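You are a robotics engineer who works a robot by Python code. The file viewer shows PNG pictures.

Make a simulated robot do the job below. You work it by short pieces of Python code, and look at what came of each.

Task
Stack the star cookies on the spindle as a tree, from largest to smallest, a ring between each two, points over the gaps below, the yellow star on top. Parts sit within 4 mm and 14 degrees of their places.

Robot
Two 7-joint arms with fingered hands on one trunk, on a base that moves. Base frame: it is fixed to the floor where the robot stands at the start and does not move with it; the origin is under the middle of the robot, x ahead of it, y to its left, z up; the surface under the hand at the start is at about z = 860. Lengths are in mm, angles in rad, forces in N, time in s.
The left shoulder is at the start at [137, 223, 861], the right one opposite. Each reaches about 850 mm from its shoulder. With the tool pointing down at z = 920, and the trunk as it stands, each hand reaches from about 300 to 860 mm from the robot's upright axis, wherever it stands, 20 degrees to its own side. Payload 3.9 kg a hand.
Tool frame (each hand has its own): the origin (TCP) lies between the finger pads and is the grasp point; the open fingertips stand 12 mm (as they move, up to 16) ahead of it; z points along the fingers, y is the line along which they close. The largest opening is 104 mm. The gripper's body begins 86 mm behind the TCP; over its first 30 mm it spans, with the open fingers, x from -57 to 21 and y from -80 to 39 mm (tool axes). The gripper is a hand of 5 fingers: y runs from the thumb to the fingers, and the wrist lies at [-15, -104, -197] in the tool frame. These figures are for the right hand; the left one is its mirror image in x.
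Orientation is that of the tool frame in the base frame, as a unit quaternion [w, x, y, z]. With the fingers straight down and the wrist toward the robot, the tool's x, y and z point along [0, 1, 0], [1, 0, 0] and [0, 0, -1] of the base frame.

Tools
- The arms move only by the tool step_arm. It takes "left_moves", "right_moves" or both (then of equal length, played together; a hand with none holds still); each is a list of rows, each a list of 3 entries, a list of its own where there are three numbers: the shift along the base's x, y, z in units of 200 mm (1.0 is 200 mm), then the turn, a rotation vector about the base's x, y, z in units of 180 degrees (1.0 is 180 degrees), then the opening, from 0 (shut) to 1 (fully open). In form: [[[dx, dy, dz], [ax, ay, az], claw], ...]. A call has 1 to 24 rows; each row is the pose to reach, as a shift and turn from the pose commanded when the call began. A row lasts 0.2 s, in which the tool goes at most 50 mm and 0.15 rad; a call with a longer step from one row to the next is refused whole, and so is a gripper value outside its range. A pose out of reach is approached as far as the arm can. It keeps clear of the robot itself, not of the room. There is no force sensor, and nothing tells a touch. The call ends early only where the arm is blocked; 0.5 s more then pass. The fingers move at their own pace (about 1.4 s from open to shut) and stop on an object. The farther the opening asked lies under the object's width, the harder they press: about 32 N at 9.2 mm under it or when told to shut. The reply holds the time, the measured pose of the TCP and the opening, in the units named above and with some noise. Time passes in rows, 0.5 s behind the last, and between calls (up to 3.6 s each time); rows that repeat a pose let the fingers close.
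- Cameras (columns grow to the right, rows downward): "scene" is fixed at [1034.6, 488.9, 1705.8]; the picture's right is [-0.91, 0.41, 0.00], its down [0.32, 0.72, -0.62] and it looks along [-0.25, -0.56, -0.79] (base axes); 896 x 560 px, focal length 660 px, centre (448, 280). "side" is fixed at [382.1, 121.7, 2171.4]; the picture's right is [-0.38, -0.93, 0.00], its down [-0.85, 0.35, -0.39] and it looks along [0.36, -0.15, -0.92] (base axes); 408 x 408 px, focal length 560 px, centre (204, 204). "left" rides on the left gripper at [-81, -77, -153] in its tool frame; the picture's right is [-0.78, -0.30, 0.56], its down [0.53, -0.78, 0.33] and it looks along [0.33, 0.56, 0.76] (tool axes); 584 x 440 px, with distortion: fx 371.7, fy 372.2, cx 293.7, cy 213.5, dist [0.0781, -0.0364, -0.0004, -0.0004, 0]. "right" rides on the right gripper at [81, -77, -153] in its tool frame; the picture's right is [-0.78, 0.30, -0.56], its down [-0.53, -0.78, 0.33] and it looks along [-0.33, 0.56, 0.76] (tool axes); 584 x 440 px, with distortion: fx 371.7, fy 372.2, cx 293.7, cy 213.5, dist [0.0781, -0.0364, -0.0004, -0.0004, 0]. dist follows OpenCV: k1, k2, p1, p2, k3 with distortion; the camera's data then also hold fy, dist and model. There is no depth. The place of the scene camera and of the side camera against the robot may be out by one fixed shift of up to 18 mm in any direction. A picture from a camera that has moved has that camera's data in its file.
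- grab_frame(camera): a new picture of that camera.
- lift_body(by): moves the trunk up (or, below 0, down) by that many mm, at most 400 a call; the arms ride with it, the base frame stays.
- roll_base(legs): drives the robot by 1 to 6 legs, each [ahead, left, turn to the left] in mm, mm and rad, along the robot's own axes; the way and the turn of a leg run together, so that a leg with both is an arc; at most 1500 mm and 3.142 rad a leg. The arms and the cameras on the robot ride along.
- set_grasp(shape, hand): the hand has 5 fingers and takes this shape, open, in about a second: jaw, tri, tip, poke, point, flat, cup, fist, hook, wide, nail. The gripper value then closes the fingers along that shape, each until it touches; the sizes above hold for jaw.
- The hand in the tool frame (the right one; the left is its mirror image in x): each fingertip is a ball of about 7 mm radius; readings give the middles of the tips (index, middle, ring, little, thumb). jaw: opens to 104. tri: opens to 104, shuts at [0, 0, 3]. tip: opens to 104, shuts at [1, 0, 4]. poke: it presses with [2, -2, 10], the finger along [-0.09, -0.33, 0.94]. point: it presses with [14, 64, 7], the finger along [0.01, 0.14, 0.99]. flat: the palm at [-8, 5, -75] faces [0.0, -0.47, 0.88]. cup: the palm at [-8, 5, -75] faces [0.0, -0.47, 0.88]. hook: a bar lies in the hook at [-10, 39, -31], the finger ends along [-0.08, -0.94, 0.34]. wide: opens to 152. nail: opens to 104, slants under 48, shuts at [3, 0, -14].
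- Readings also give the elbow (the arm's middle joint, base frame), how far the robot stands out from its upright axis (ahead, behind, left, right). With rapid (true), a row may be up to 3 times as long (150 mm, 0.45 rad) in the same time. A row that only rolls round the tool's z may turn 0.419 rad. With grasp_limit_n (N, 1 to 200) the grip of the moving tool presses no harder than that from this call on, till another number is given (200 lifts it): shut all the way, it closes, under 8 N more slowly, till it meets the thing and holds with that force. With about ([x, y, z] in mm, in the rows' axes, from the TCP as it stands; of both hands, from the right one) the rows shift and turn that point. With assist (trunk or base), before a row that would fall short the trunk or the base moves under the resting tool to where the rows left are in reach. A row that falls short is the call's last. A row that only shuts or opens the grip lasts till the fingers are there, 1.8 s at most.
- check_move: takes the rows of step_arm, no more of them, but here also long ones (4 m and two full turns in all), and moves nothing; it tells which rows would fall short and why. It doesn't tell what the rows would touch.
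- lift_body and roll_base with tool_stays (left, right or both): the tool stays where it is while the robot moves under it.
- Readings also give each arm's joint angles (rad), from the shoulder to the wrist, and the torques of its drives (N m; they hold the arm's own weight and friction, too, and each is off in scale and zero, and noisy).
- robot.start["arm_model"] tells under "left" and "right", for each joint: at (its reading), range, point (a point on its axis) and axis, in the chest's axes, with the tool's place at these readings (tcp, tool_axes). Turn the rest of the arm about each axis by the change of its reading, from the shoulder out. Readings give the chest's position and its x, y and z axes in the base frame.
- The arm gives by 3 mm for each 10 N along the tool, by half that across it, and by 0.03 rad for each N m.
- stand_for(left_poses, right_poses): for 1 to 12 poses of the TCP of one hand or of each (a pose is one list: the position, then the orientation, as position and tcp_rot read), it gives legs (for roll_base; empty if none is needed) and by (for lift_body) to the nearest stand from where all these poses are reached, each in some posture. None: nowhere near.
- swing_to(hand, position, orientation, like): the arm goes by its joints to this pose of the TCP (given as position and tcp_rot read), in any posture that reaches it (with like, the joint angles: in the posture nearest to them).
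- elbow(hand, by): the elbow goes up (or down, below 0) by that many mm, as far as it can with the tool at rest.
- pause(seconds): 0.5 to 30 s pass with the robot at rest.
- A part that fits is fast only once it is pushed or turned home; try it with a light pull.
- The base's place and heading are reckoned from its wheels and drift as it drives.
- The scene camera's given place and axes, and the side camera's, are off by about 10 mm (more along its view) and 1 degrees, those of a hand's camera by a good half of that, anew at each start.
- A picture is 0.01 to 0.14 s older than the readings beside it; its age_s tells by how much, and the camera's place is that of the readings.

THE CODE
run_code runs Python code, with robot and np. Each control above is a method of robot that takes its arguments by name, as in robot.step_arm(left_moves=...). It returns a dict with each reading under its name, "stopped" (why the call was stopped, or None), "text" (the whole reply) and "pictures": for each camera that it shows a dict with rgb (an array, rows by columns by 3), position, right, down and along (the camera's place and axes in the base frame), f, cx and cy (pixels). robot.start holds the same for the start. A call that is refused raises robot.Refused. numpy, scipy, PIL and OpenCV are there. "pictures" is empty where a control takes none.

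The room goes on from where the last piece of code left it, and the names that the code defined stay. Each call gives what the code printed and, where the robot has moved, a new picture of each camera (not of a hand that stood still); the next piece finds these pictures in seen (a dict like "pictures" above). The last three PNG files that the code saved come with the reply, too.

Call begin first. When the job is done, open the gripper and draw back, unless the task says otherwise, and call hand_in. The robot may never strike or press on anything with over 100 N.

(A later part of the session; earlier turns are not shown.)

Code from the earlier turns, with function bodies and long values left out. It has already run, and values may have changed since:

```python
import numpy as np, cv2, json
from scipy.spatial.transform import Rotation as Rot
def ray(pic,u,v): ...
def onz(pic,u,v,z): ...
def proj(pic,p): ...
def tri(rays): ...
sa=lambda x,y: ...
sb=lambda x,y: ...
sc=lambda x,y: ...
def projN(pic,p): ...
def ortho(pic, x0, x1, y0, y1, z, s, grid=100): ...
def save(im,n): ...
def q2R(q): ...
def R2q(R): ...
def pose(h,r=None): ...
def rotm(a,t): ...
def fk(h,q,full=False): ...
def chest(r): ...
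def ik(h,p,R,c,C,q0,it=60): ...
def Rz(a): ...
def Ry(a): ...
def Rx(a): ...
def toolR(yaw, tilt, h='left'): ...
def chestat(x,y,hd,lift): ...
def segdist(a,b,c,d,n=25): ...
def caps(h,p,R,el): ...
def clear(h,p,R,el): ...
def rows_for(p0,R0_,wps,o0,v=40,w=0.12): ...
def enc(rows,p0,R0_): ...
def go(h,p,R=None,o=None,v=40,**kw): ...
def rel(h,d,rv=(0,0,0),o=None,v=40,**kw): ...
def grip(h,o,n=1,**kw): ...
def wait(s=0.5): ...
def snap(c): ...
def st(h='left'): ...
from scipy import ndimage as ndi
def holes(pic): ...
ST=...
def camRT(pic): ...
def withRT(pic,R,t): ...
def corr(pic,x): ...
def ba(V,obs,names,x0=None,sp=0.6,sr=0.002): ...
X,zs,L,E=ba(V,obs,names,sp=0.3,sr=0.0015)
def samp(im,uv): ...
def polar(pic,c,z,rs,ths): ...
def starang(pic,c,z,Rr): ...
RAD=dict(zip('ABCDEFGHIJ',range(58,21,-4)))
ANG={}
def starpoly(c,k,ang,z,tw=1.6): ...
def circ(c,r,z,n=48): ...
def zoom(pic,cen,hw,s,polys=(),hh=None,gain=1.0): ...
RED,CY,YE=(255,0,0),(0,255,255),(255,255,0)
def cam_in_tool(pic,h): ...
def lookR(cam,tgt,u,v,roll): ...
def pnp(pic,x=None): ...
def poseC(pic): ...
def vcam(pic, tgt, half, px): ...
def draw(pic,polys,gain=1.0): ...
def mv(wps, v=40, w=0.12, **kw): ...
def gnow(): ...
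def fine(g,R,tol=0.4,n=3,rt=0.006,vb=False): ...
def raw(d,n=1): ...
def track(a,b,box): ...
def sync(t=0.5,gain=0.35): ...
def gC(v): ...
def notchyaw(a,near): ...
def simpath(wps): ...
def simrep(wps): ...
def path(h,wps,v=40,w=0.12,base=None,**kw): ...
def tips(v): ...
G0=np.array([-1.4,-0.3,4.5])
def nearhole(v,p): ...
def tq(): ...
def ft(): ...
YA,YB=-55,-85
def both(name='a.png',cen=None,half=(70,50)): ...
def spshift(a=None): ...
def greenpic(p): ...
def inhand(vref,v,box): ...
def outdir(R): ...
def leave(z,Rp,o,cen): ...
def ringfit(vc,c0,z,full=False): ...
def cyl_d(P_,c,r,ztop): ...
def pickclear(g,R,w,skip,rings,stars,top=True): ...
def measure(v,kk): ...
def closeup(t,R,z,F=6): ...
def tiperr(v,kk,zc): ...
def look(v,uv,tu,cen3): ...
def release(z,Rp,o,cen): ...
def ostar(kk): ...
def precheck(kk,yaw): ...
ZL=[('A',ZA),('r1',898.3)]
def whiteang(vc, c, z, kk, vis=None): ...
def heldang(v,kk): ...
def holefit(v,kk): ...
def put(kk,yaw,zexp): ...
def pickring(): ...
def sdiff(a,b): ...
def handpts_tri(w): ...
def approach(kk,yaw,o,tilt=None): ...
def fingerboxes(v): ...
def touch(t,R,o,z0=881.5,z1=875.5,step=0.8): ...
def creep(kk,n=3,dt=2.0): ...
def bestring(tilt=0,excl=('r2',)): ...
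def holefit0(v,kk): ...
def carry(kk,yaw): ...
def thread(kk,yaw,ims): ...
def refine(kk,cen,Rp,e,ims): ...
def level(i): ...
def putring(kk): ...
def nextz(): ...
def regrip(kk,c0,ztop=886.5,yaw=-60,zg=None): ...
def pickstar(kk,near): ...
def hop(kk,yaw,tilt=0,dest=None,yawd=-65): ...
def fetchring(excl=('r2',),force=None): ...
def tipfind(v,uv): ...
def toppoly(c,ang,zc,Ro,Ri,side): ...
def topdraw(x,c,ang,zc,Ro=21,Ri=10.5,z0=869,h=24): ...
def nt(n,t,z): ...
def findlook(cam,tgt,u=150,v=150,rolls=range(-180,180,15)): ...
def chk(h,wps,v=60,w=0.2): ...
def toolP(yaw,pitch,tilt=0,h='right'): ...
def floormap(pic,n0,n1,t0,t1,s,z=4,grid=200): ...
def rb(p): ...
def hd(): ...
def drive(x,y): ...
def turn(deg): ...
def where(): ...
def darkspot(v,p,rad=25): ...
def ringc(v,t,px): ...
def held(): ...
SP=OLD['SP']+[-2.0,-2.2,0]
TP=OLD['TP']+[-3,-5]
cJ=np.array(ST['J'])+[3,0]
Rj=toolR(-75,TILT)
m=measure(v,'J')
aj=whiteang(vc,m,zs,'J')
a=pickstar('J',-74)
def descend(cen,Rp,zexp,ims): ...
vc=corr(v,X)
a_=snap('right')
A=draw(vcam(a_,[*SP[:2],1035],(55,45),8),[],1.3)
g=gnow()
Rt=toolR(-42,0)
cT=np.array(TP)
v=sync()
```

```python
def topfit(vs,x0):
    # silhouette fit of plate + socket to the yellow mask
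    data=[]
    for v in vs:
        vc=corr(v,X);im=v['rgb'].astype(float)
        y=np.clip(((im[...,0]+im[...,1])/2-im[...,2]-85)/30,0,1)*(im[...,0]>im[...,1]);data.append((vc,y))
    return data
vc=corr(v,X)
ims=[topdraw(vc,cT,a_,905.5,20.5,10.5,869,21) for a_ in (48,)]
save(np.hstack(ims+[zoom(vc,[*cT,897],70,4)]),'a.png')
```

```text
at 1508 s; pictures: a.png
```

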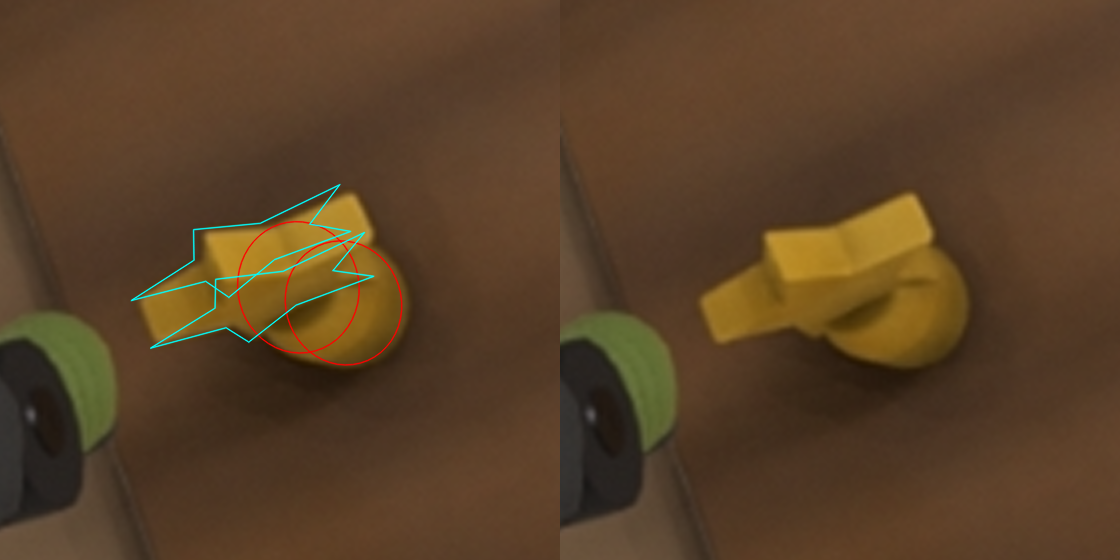

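```python
from scipy.optimize import least_squares
def fitcorn(vc,cen3,pts,x0,hw=70,s=4):
    u0=proj(vc,cen3);P=u0+(np.array(pts,float)-hw*s)/s
    def f(x):
        A=toppoly(x[:2],x[2],905.5,20.5,10.5,-4);B=toppoly(x[:2],x[2],905.5,20.5,10.5,4)
        return (projN(vc,np.array([A[0],B[0],A[8],B[8],A[2],B[2]]))-P).ravel()
    r=least_squares(f,x0);return r.x,r.fun.round(1)
x,res=fitcorn(vc,[*cT,897],[(206,233),(224,281),(353,193),(373,237),(140,301),(157,342)],[*cT,48]);print(x,res)
cT=x[:2];aT=x[2];Rt=toolR(aT-90,0)
mv([([*(gnow()[:2]+cT-gC(v)[:2]),942],Rt,0.3,12)]);v=sync();vc=corr(v,X);print(gC(v),gnow())
save(np.hstack([topdraw(vc,cT,aT,905.5,20.5,10.5,869,21),zoom(vc,[*cT,897],70,4)]),'a.png')
```

```text
[1120.38   56.76   45.9 ] [-0.6 -0.5  0.1  0.2 -0.1 -0.7  0.8  0.6 -0.3 -0.8 -0.1  1.1]
[1119.82   57.01  941.49] [1120.36   57.09  941.82]
at 1509 s; pictures: scene, left, side, a.png
```

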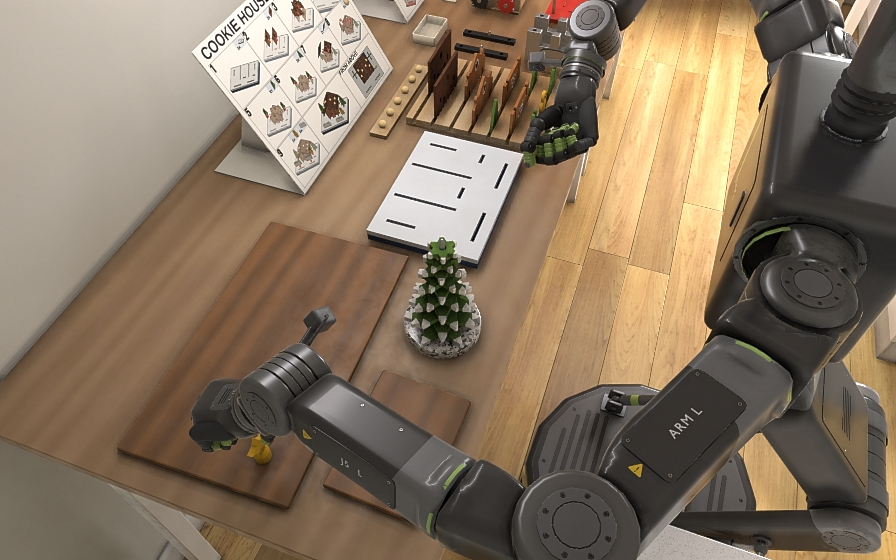

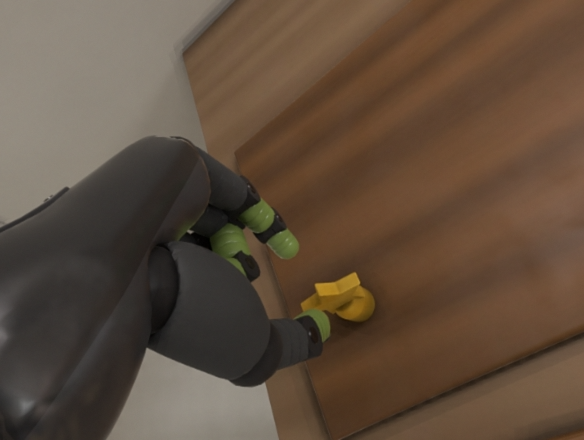

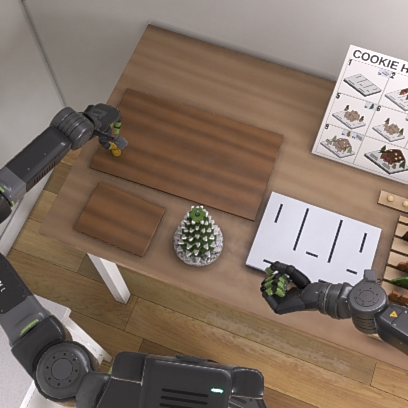

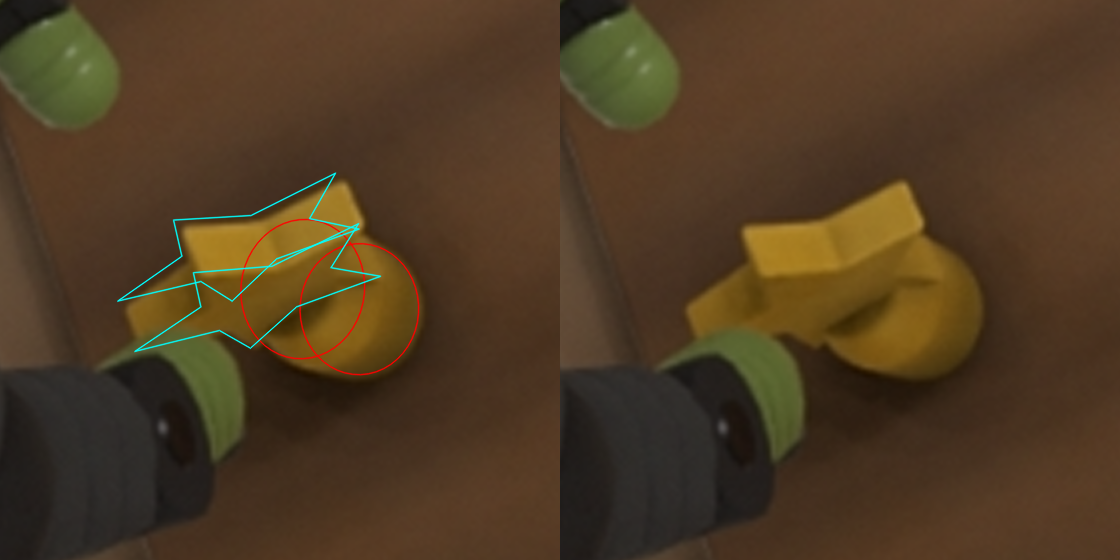

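```python
x,res=fitcorn(vc,[*cT,897],[(183,228),(202,277),(345,181),(364,224),(128,307),(146,356)],[*cT,aT]);print(x,res)
t=gnow()[:2]+(0.5*cT+0.5*x[:2])-gC(v)[:2]
mv([([*t,925],Rt,0.3,6),([*t,905],Rt,0.3,4)]);v0=sync(0.5,gain=0);print(gC(v0))
grip('left',0.0,grasp_limit_n=5);va=sync(1.0,gain=0);print(ft().ravel())
save(np.hstack([zoom(x,(310,290),70,4) for x in (v0,va)]),'b.png')
```

```text
[1118.66   57.     46.51] [-0.2 -0.7  0.2  0.2 -0.2 -1.1  1.   0.8 -0.5  0.1 -0.6  0.5]
[1120.66   58.55  904.88]
[ -0.8   6.9   5.3   0.1 -11.5   2.8]
at 1514 s; pictures: scene, left, side, b.png
```

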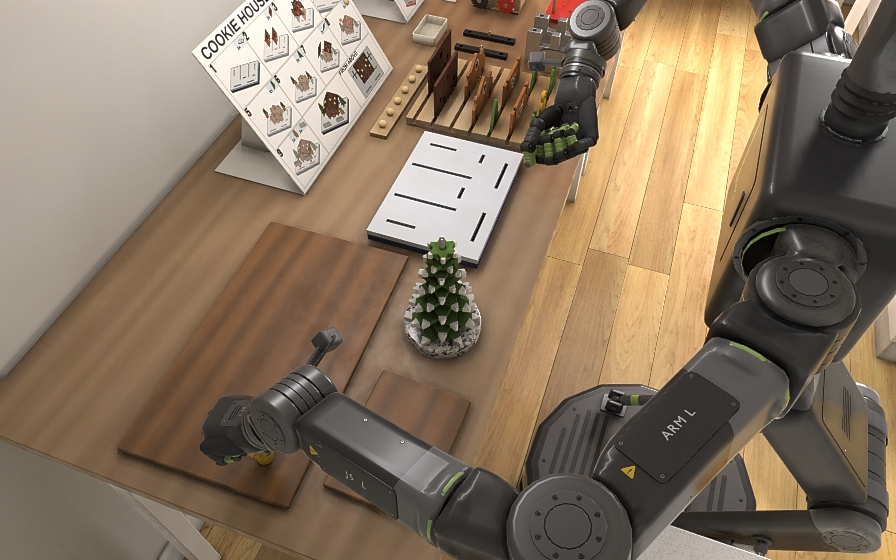

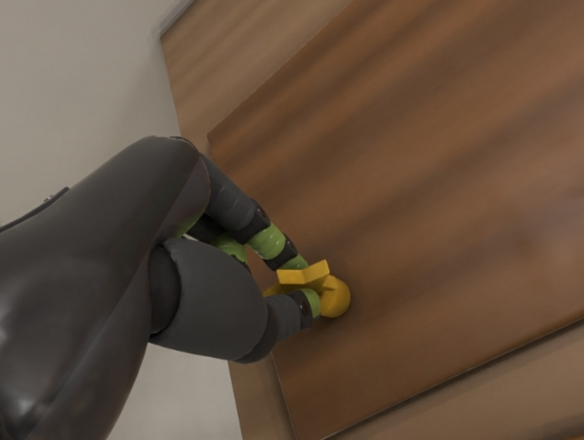

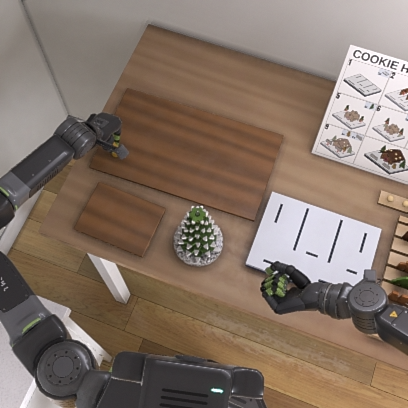

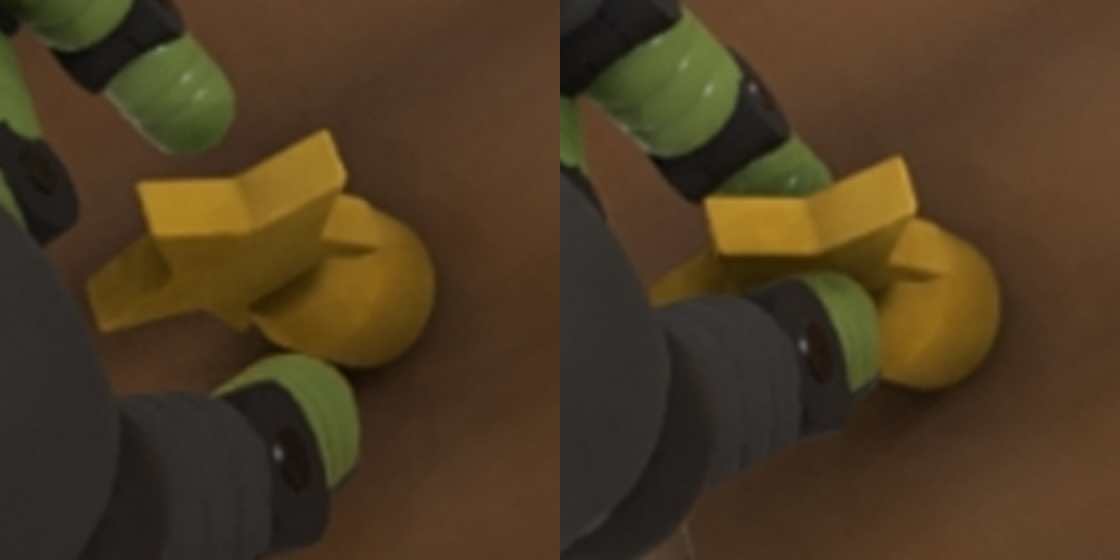

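```python
mv([([*t,908],Rt,0,2),([*t,915],Rt,0,4)]);vb=sync(0.5,gain=0)
for i in range(3):
    v=sync(3,gain=0);print(track(vb,v,(275,258,335,288)),track(vb,v,(322,272,354,320)),ft().ravel())
save(np.hstack([zoom(x,(310,290),55,4) for x in (va,vb,v)]),'b.png')
Rs=toolR(-49,0)
print(chk('left',[(np.array([*t,1000])-Rt@G0,Rt,0),(np.array([*(SP[:2]+[120,40]),1135])-Rs@G0,Rs,0),(np.array([*SP[:2],1135])-Rs@G0,Rs,0),(np.array([*SP[:2],1083])-Rs@G0,Rs,0)]))
```

```text
[-0.23 -1.51] [0.31 0.37] [ -0.8   6.9   5.3   0.1 -11.5   2.8]
[-0.22 -1.49] [0.31 0.35] [ -0.8   6.9   5.3   0.1 -11.5   2.8]
[-0.22 -1.15] [0.22 1.45] [ -0.8   6.9   5.3   0.1 -11.5   2.8]
every row is in reach
at 1525 s; pictures: scene, left, side, b.png
```

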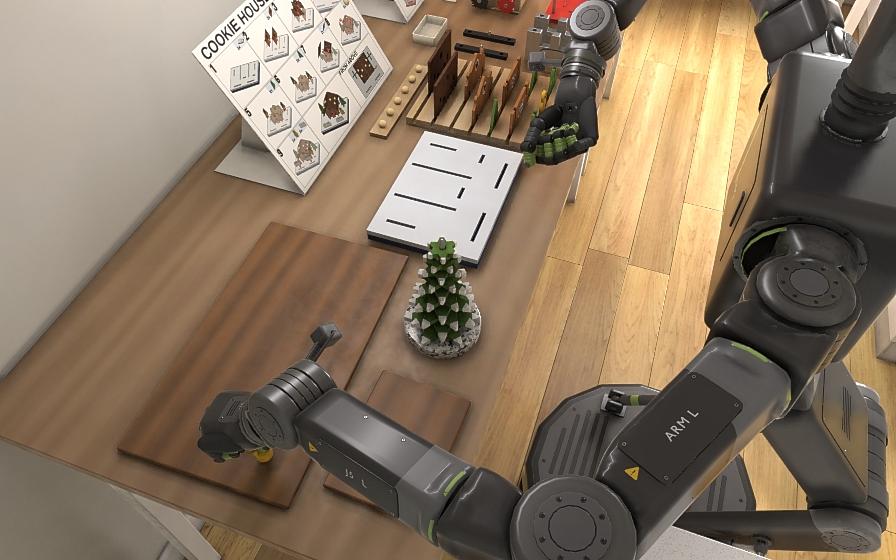

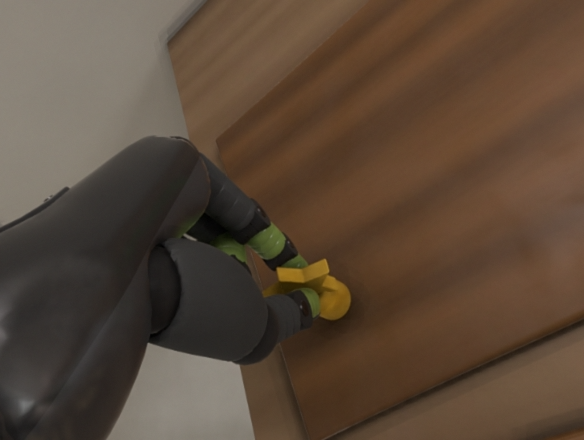

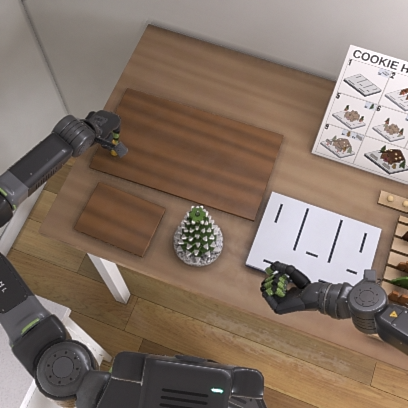

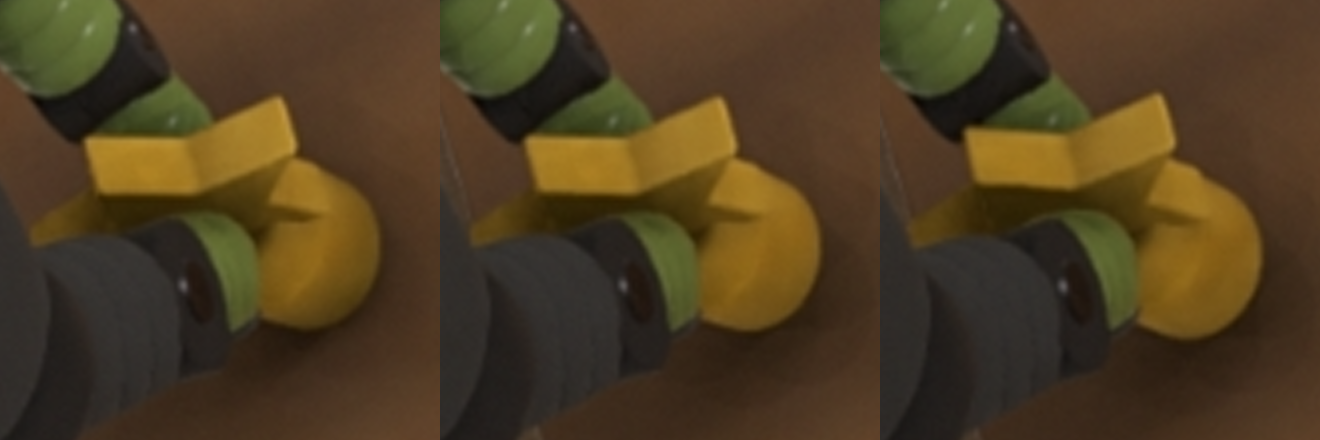

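```python
vb2=v
for i in range(4):
    v=sync(4,gain=0);print(track(vb2,v,(275,258,335,288)),track(vb2,v,(322,272,354,320)),ft().ravel())
save(np.hstack([zoom(x,(310,290),55,4) for x in (vb,vb2,v)]),'b.png')
```

```text
[0.01 0.01] [ 0.05 -0.03] [ -0.8   6.9   5.3   0.1 -11.5   2.8]
[1.9  0.34] [0.36 0.46] [ -0.8   6.9   5.3   0.1 -11.5   2.8]
[1.87 0.37] [0.45 0.48] [ -0.8   6.9   5.3   0.1 -11.5   2.8]
[1.38 0.63] [-0.46  1.29] [ -0.8   6.9   5.3   0.4 -10.7   2.5]
at 1541 s; pictures: scene, side, b.png
```

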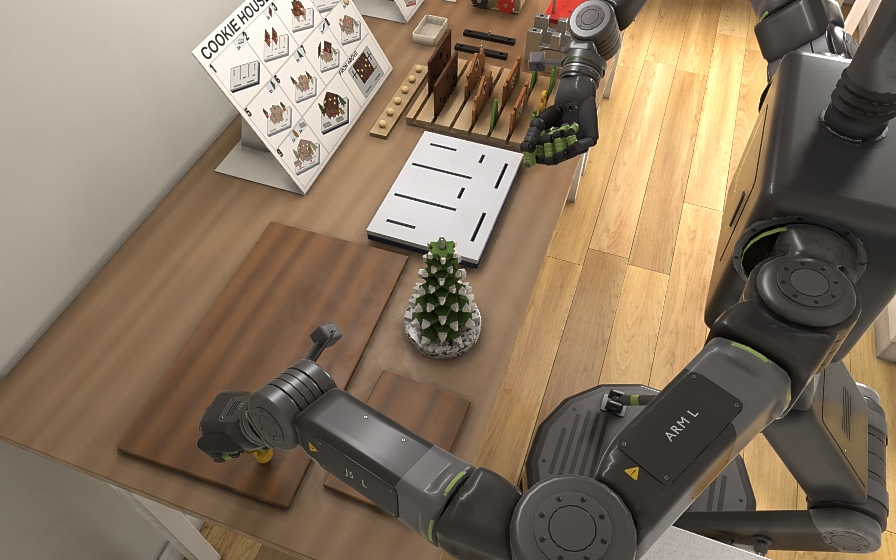

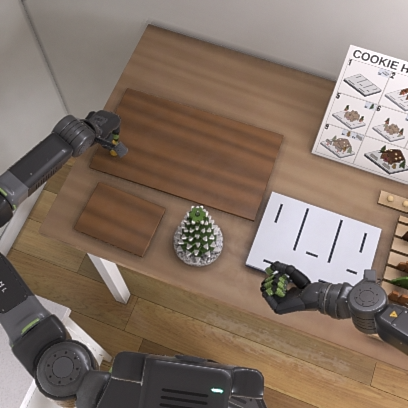

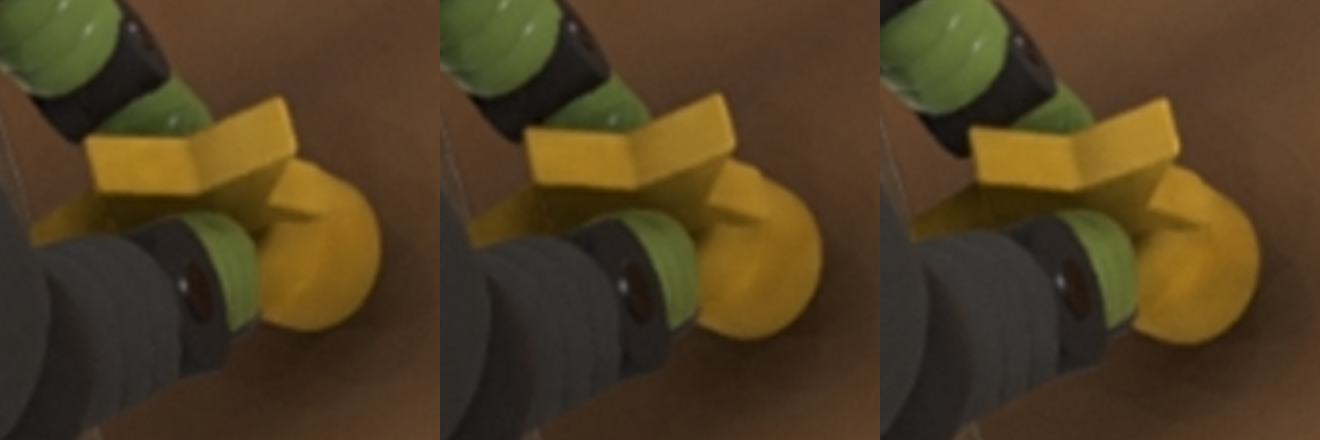

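```python
mv([([*t,1000],Rt,0,16),([*(SP[:2]+[130,45]),1135],Rs,0),([*SP[:2],1135],Rs,0,16),([*SP[:2],1122],Rs,0,6)],v=22,w=0.08);v=sync(0.5,0.5);print(gC(v),gnow(),ft().ravel());where()
def look2(v,zc=1085):
    a=snap('right');A=draw(vcam(a,[*SP[:2],zc],(45,55),7),[],1.3);B=zoom(v,(325,297),48.125,8,gain=1.3);return a,np.hstack([A,B])
a_,im=look2(v,1090);save(im,'a.png')
```

```text
[ 810.48  -40.87 1121.38] [ 810.59  -42.09 1121.69] [ -0.8   6.9   5.3   0.2 -11.8   3.5]
  right_position 534 377 1095.9;  right_elbow 376 -62 1327.4;  left_position 602 545 1126.2;  left_elbow 413 850 1265.5;  chest position 159 392 1182.6;[-298.0, 93.0] [465.0, 369.0, 530.0, 525.0] [ 2.    0.89 -1.51  2.16  1.38 -1.52  1.23]
at 1549 s; pictures: scene, left, side, a.png
```

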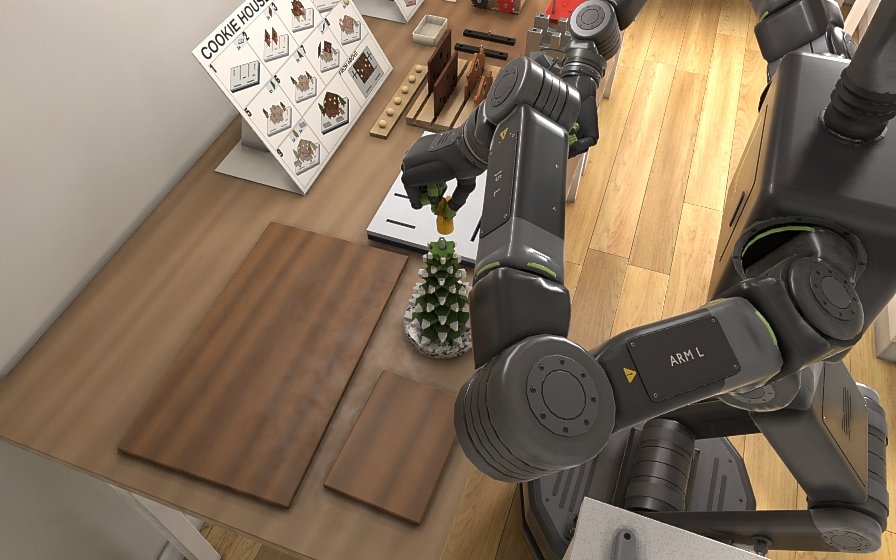

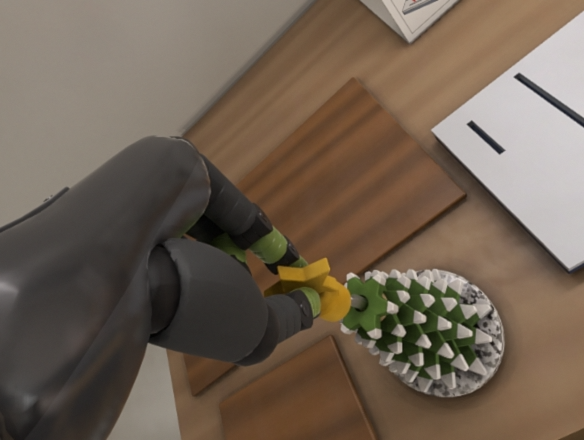

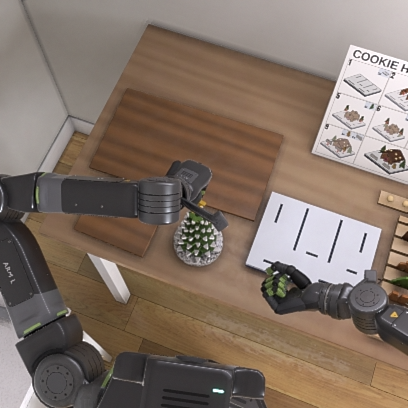

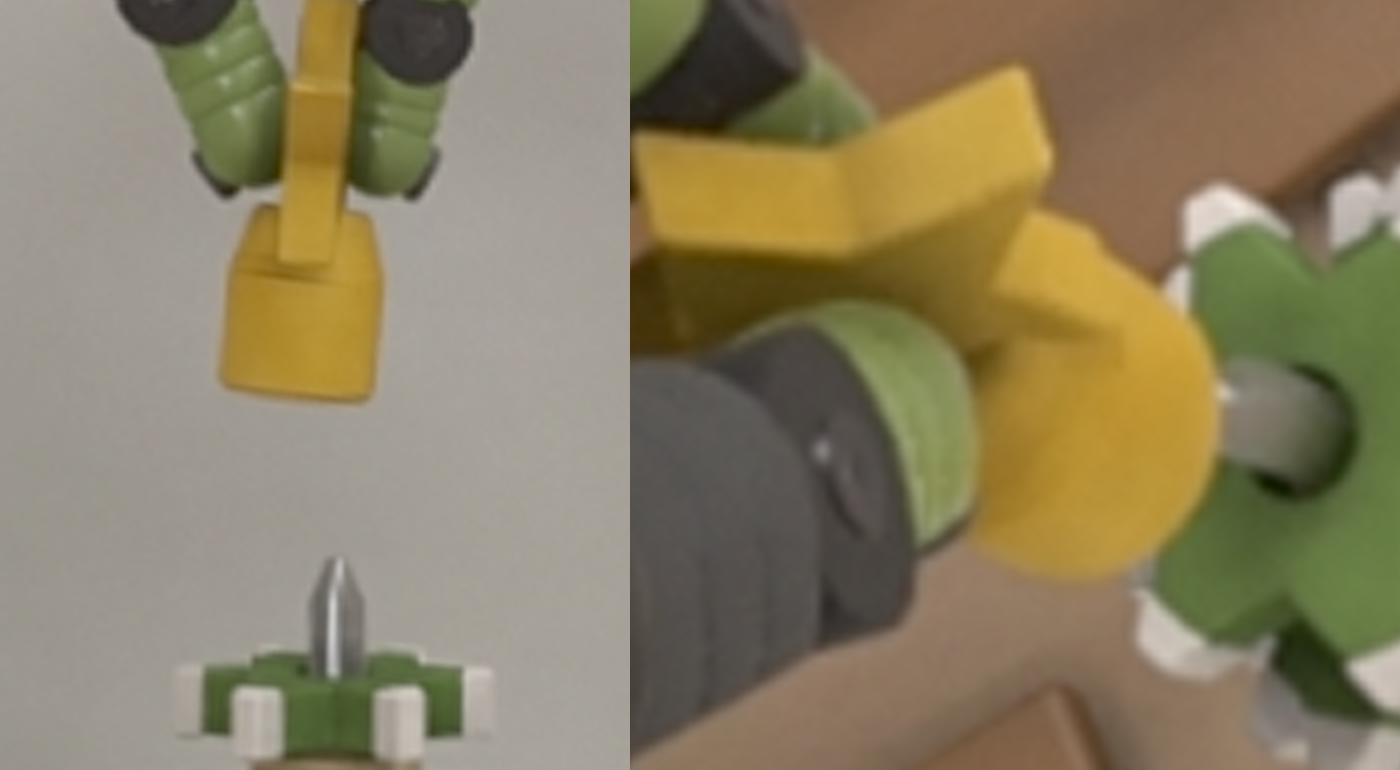

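```python
vr=vcam(a_,[*SP[:2],1090],(45,55),7);rr=vr['right'];al=np.array([-rr[1],rr[0],0]);al*=np.sign(al@vr['along']);print(rr,al,Rs[:,1])
# base must move along +rr: rotate about the view axis
Rc=Rot.from_rotvec(al*np.radians(5)).as_matrix()
if (Rc@np.array([0,0,-1.]))@rr<0: Rc=Rc.T
Rs2=Rc@Rs;cen=gnow()[:2]+2.5*rr[:2]
mv([([*cen,1122],Rs2,0,3)],w=0.03);v=sync(0.7,0)
a_=snap('right');A=draw(vcam(a_,[*SP[:2],1095],(45,62),7),[],1.3);B=zoom(v,(322,297),54.25,8,gain=1.3);save(np.hstack([A,B]),'a.png');print(gC(v),gnow(),ft().ravel())
```

```text
[ 0.66 -0.75  0.  ] [0.75 0.66 0.  ] [ 0.66 -0.75  0.  ]
[ 812.39  -44.31 1121.98] [ 812.24  -43.97 1122.  ] [ -1.4   5.8   5.6   0.2 -11.8   3.5]
at 1551 s; pictures: scene, left, side, a.png
```

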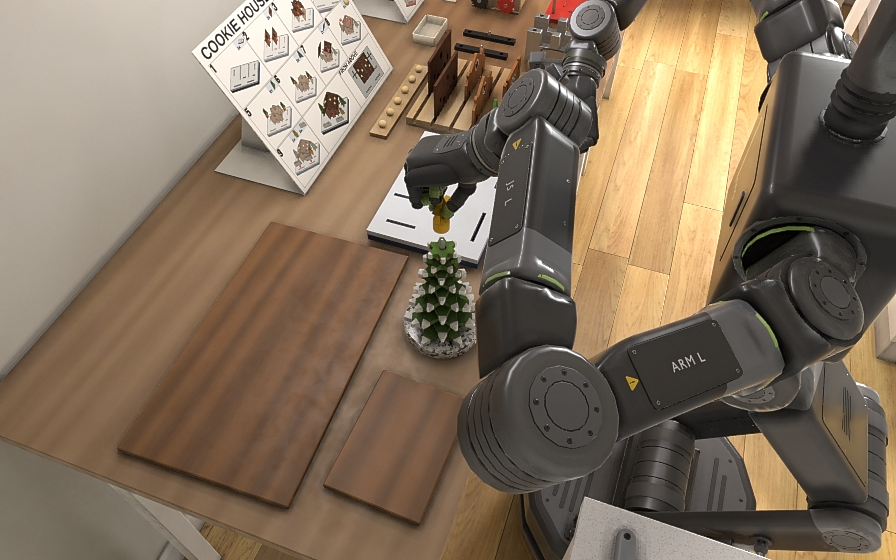

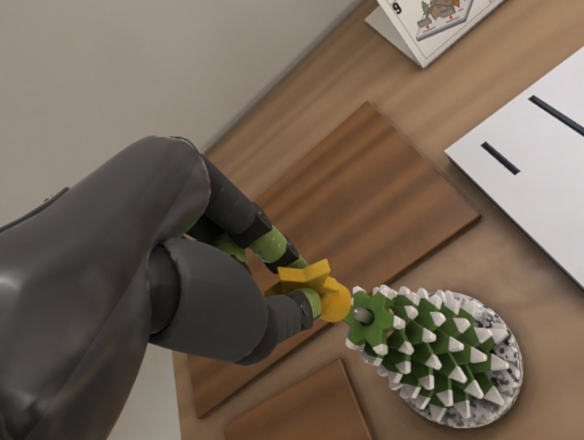

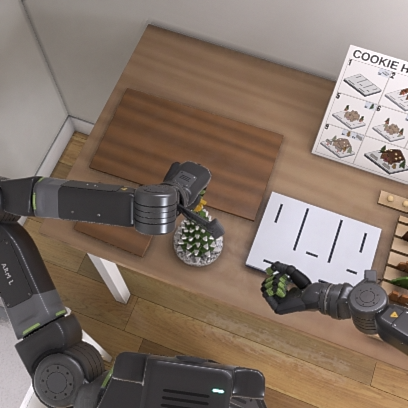

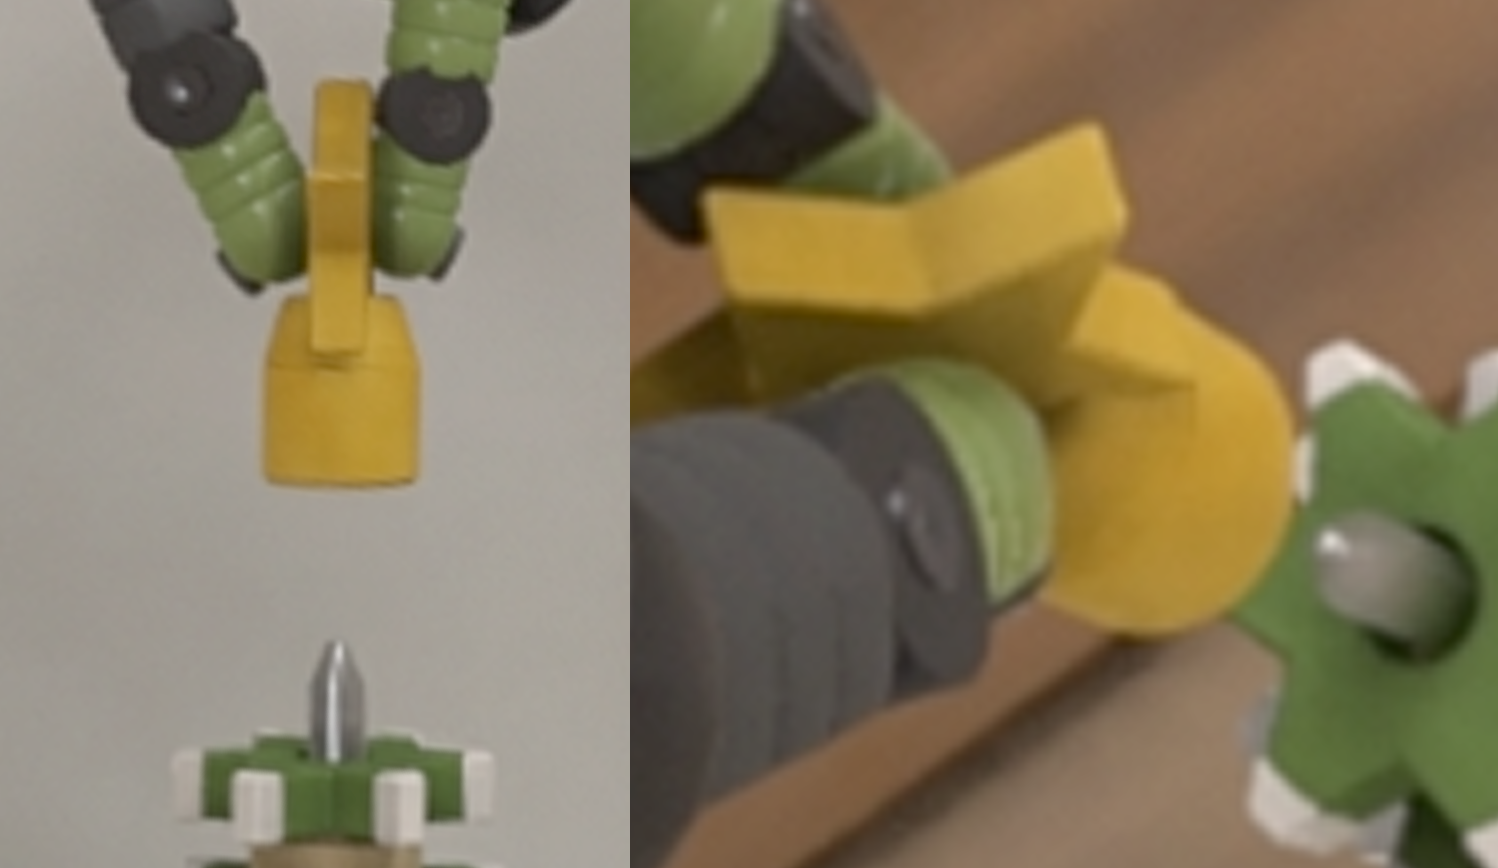

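```python
def ymask(rgb):
    im=rgb.astype(float);return (im[...,0]+im[...,1])/2-im[...,2]
def basefit(v,zb,c0):
    vc=corr(v,X);c=np.array(c0,float);Y=np.dstack([ymask(v['rgb'])*np.clip((v['rgb'][...,0].astype(float)-v['rgb'][...,1]+10)/20,0,1)]*3)
    cam=np.array(vc['position'])[:2];a0=np.degrees(np.arctan2(*(cam-c)[::-1]))
    for it in range(3):
        ths=np.radians(a0+np.arange(-50,76,5));rs=np.arange(7,15,0.05);pts=[]
        for th in ths:
            P=np.c_[c[0]+rs*np.cos(th),c[1]+rs*np.sin(th),np.full_like(rs,zb)];p=samp(Y,projN(vc,P))[:,0]
            hi=p[:20].mean();lo=p[-20:].mean()
            if hi-lo<25: continue
            i=np.where(p>(hi+lo)/2)[0].max();pts.append(P[i,:2])
        pts=np.array(pts);r=least_squares(lambda x:np.linalg.norm(pts-x,axis=1)-11.0,c,loss='soft_l1',f_scale=0.3);c=r.x
    return c,np.abs(r.fun).mean(),pts
vc=corr(v,X);px=lambda p:np.array([322,297])+(np.array(p,float)-434)/8
tu,b=tipfind(v,px((700,543)));tip=onz(vc,*tu,1063.6);print('tip',tu,b,tip)
zb=1063.6+23.1+0.5;c,e,pts=basefit(v,zb,gC(v)[:2]);print('base',c,e,len(pts),'base-tip',c-tip[:2],(c-tip[:2])@rr[:2],(c-tip[:2])@al[:2])
top=onz(vc,*px((87.5,246)),1063.6+23.1+57);print('top-base',(top[:2]-c)@rr[:2],(top[:2]-c)@al[:2])
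save(zoom(vc,(322,297),54.25,8,[(circ(c,11,zb),RED),(np.c_[pts,np.full(len(pts),zb)],CY)],gain=1.3),'a.png')
```

```text
tip [355.76 310.65] 141.89811840206548 [ 810.29  -43.31 1063.6 ]
base [811.96 -42.81] 0.12921271129877093 26 base-tip [1.67 0.5 ] 0.72148333113631 1.5925974211265828
top-base -1.2191238978051113 -2.874758529343169
at 1551 s; pictures: a.png
```

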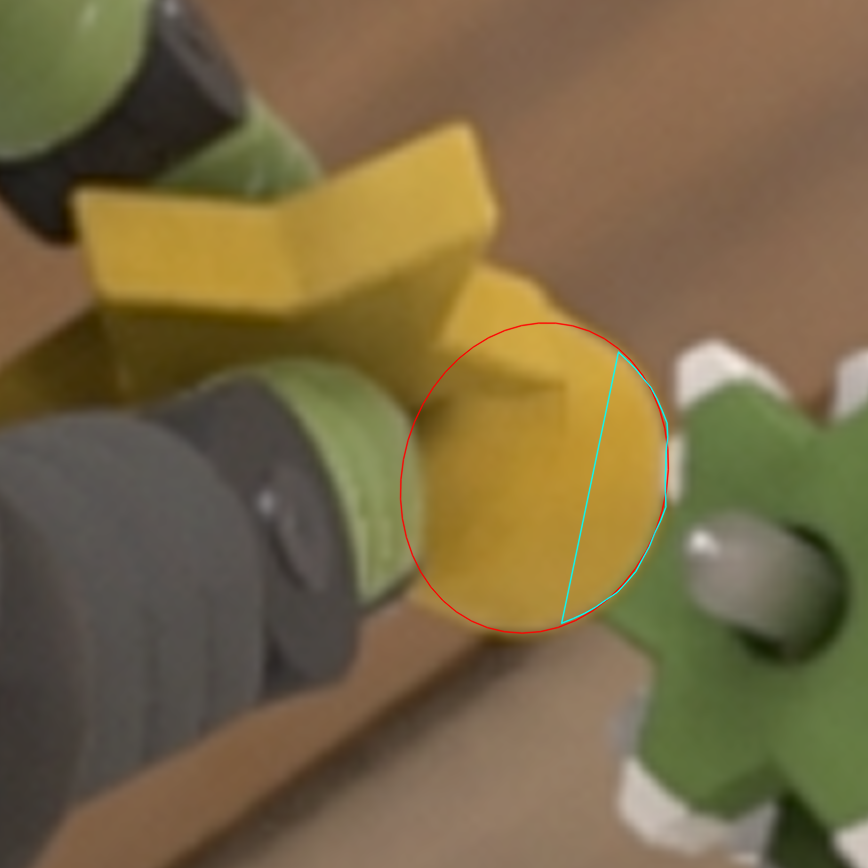

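```python
Rc=Rot.from_rotvec(rr*np.radians(1.5)).as_matrix()
if (Rc@np.array([0,0,-1.]))@al>0: Rc=Rc.T
Rs3=Rc@Rs2;cen=cen-0.6*rr[:2]-0.5*al[:2]
mv([([*cen,1120],Rs3,0,2)],w=0.03);v=sync(0.7,0)
def sideinfo(a_):
    V=vcam(a_,[*SP[:2],1080],(45,75),7);im=V['rgb'].astype(float);Y=ymask(V['rgb'])*(im[...,0]>im[...,1])
    m=ndi.binary_opening(Y>75,iterations=2);lab,n=ndi.label(m);b=lab==(np.argmax(ndi.sum(m,lab,range(1,n+1)))+1)
    rows=np.where(b.sum(1)>110)[0];jb=rows.max();cx=lambda j:(np.where(b[j])[0].min()+np.where(b[j])[0].max())/2
    jt=np.where(b.sum(1)>25)[0].min()
    return V,dict(base=(np.mean([cx(j) for j in range(jb-30,jb-12)]),jb),top=(np.mean([cx(j) for j in range(jt+8,jt+20)]),jt))
a_=snap('right');V,inf=sideinfo(a_);print(inf)
vc=corr(v,X);tu,b=tipfind(v,proj(vc,tip));tip2=onz(vc,*tu,1063.6);print('tip',tu,b,tip2)
zb=1063.6+21+0.5;c,e,pts=basefit(v,zb,gC(v)[:2]);print('base',c,e,len(pts),'base-tip',c-tip2[:2],(c-tip2[:2])@rr[:2],(c-tip2[:2])@al[:2])
save(np.hstack([draw(V,[],1.3),zoom(vc,(322,297),65.625,8,[(circ(c,11,zb),RED)],gain=1.3)]),'a.png')
```

```text
{'base': (np.float64(340.5), np.int64(471)), 'top': (np.float64(338.9166666666667), np.int64(74))}
tip [351.85 311.85] 132.60917250477482 [ 810.31  -43.63 1063.6 ]
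base [811.36 -44.2 ] 0.11365347890943268 26 base-tip [ 1.05 -0.57] 1.1250493472609135 0.41734478968144884
at 1552 s; pictures: scene, side, a.png
```

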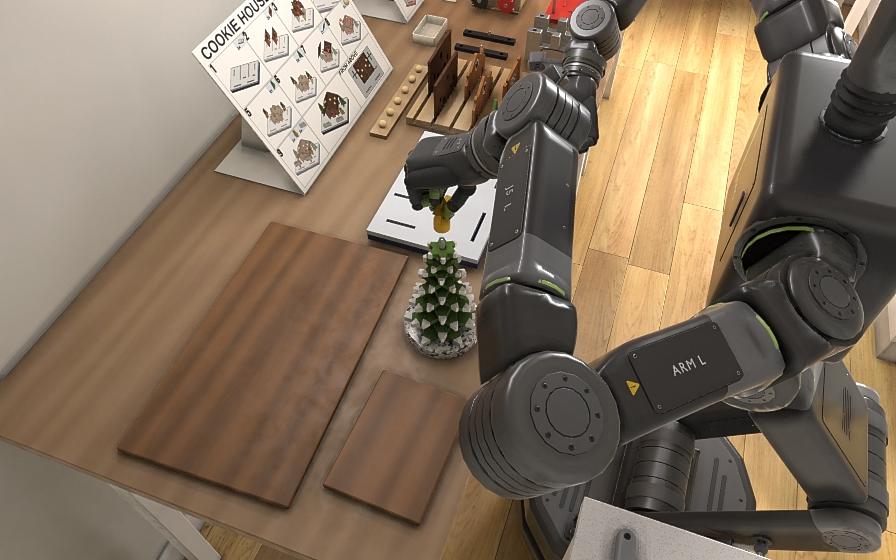

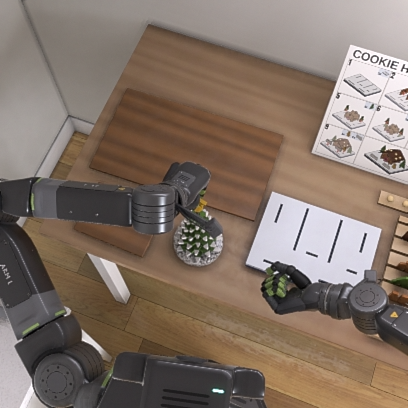

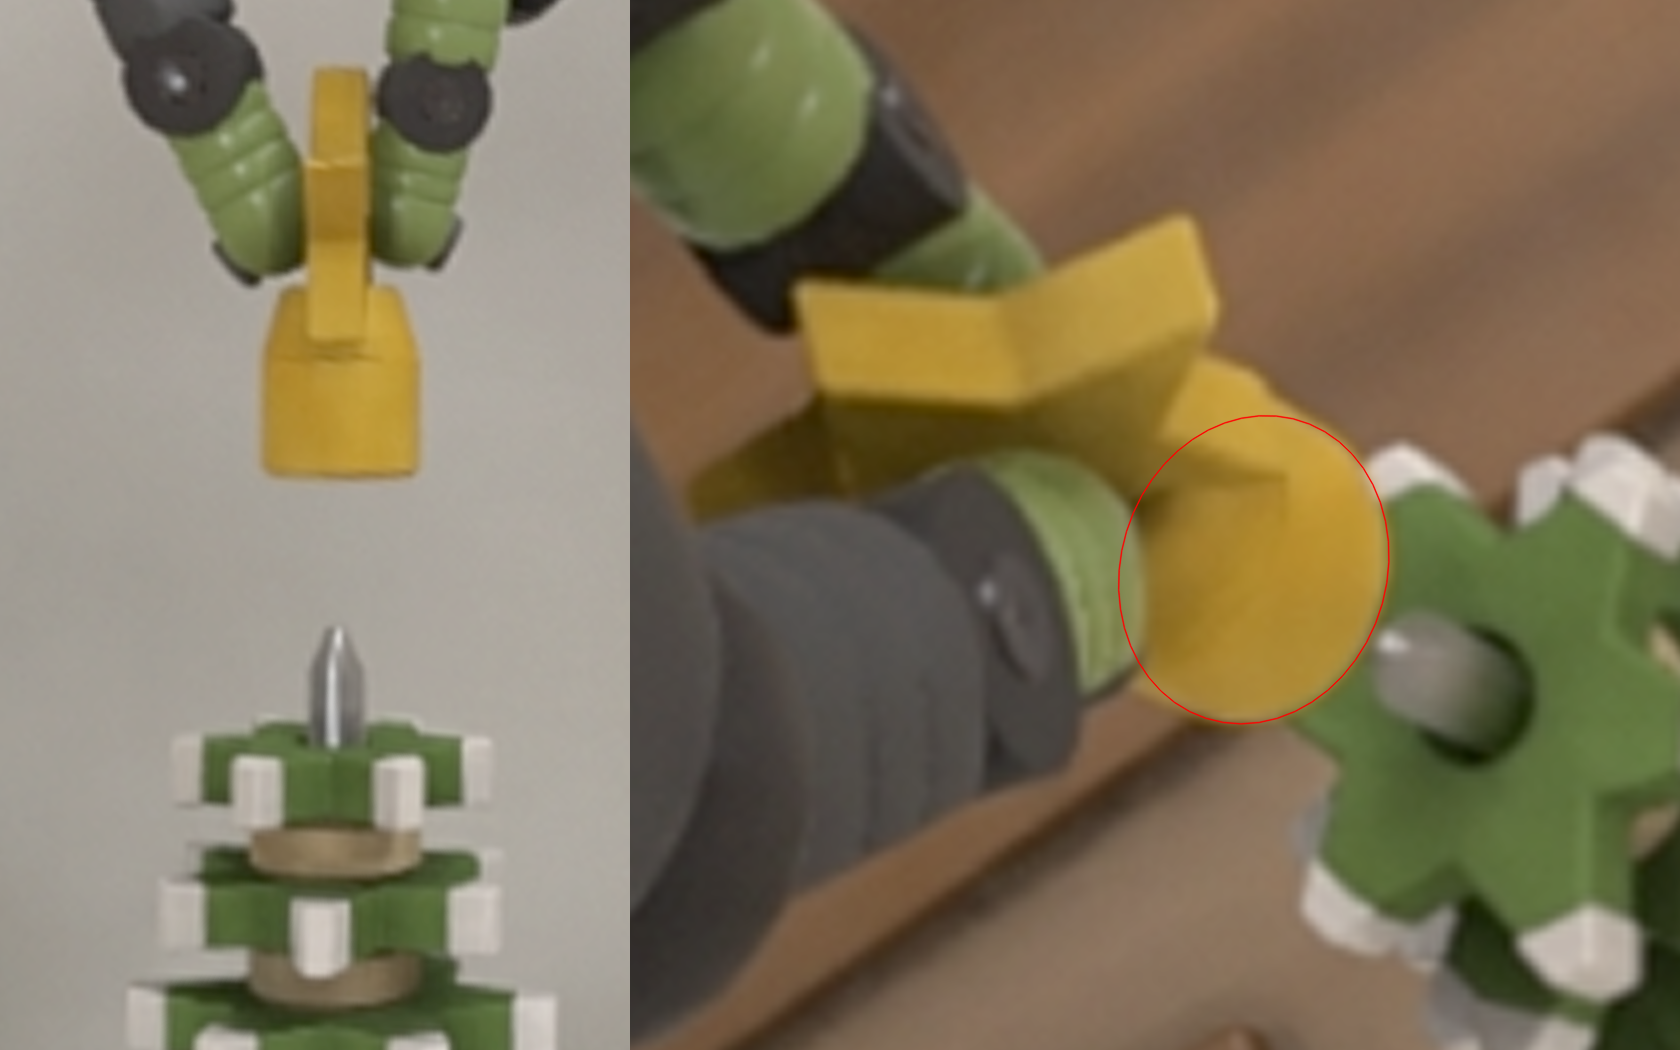

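```python
cen=cen-0.6*rr[:2]-0.3*al[:2];ims=[]
for zz,sp in ((1101,4),(1095,2),(1090,2)):
    mv([([*cen,zz],Rs3,0,sp)]);v=sync(0.5,0);a_=snap('right');V,inf=sideinfo(a_);print(zz,inf,gC(v),tq())
    ims.append(draw(V,[],1.3)[150:900,110:560])
    if zz==1101 and abs(inf['base'][0]-336)>14: break
save(np.hstack(ims),'a.png');save(zoom(v,(322,297),60,6,gain=1.3),'b.png')
```

```text
1101 {'base': (np.float64(333.69444444444446), np.int64(615)), 'top': (np.float64(331.125), np.int64(216))} [ 811.22  -43.84 1101.65] [12.88 -2.78  8.21 -0.89 -0.6   0.63 -0.03]
1095 {'base': (np.float64(337.5), np.int64(656)), 'top': (np.float64(334.75), np.int64(261))} [ 811.75  -44.28 1096.53] [12.37 -2.29  8.21  0.01 -0.63  0.71 -0.04]
1090 {'base': (np.float64(332.5), np.int64(696)), 'top': (np.float64(326.9166666666667), np.int64(299))} [ 809.73  -43.82 1090.  ] [12.27 -2.87  8.26 -0.45 -0.52  0.67 -0.04]
at 1557 s; pictures: scene, left, side, a.png, b.png
```

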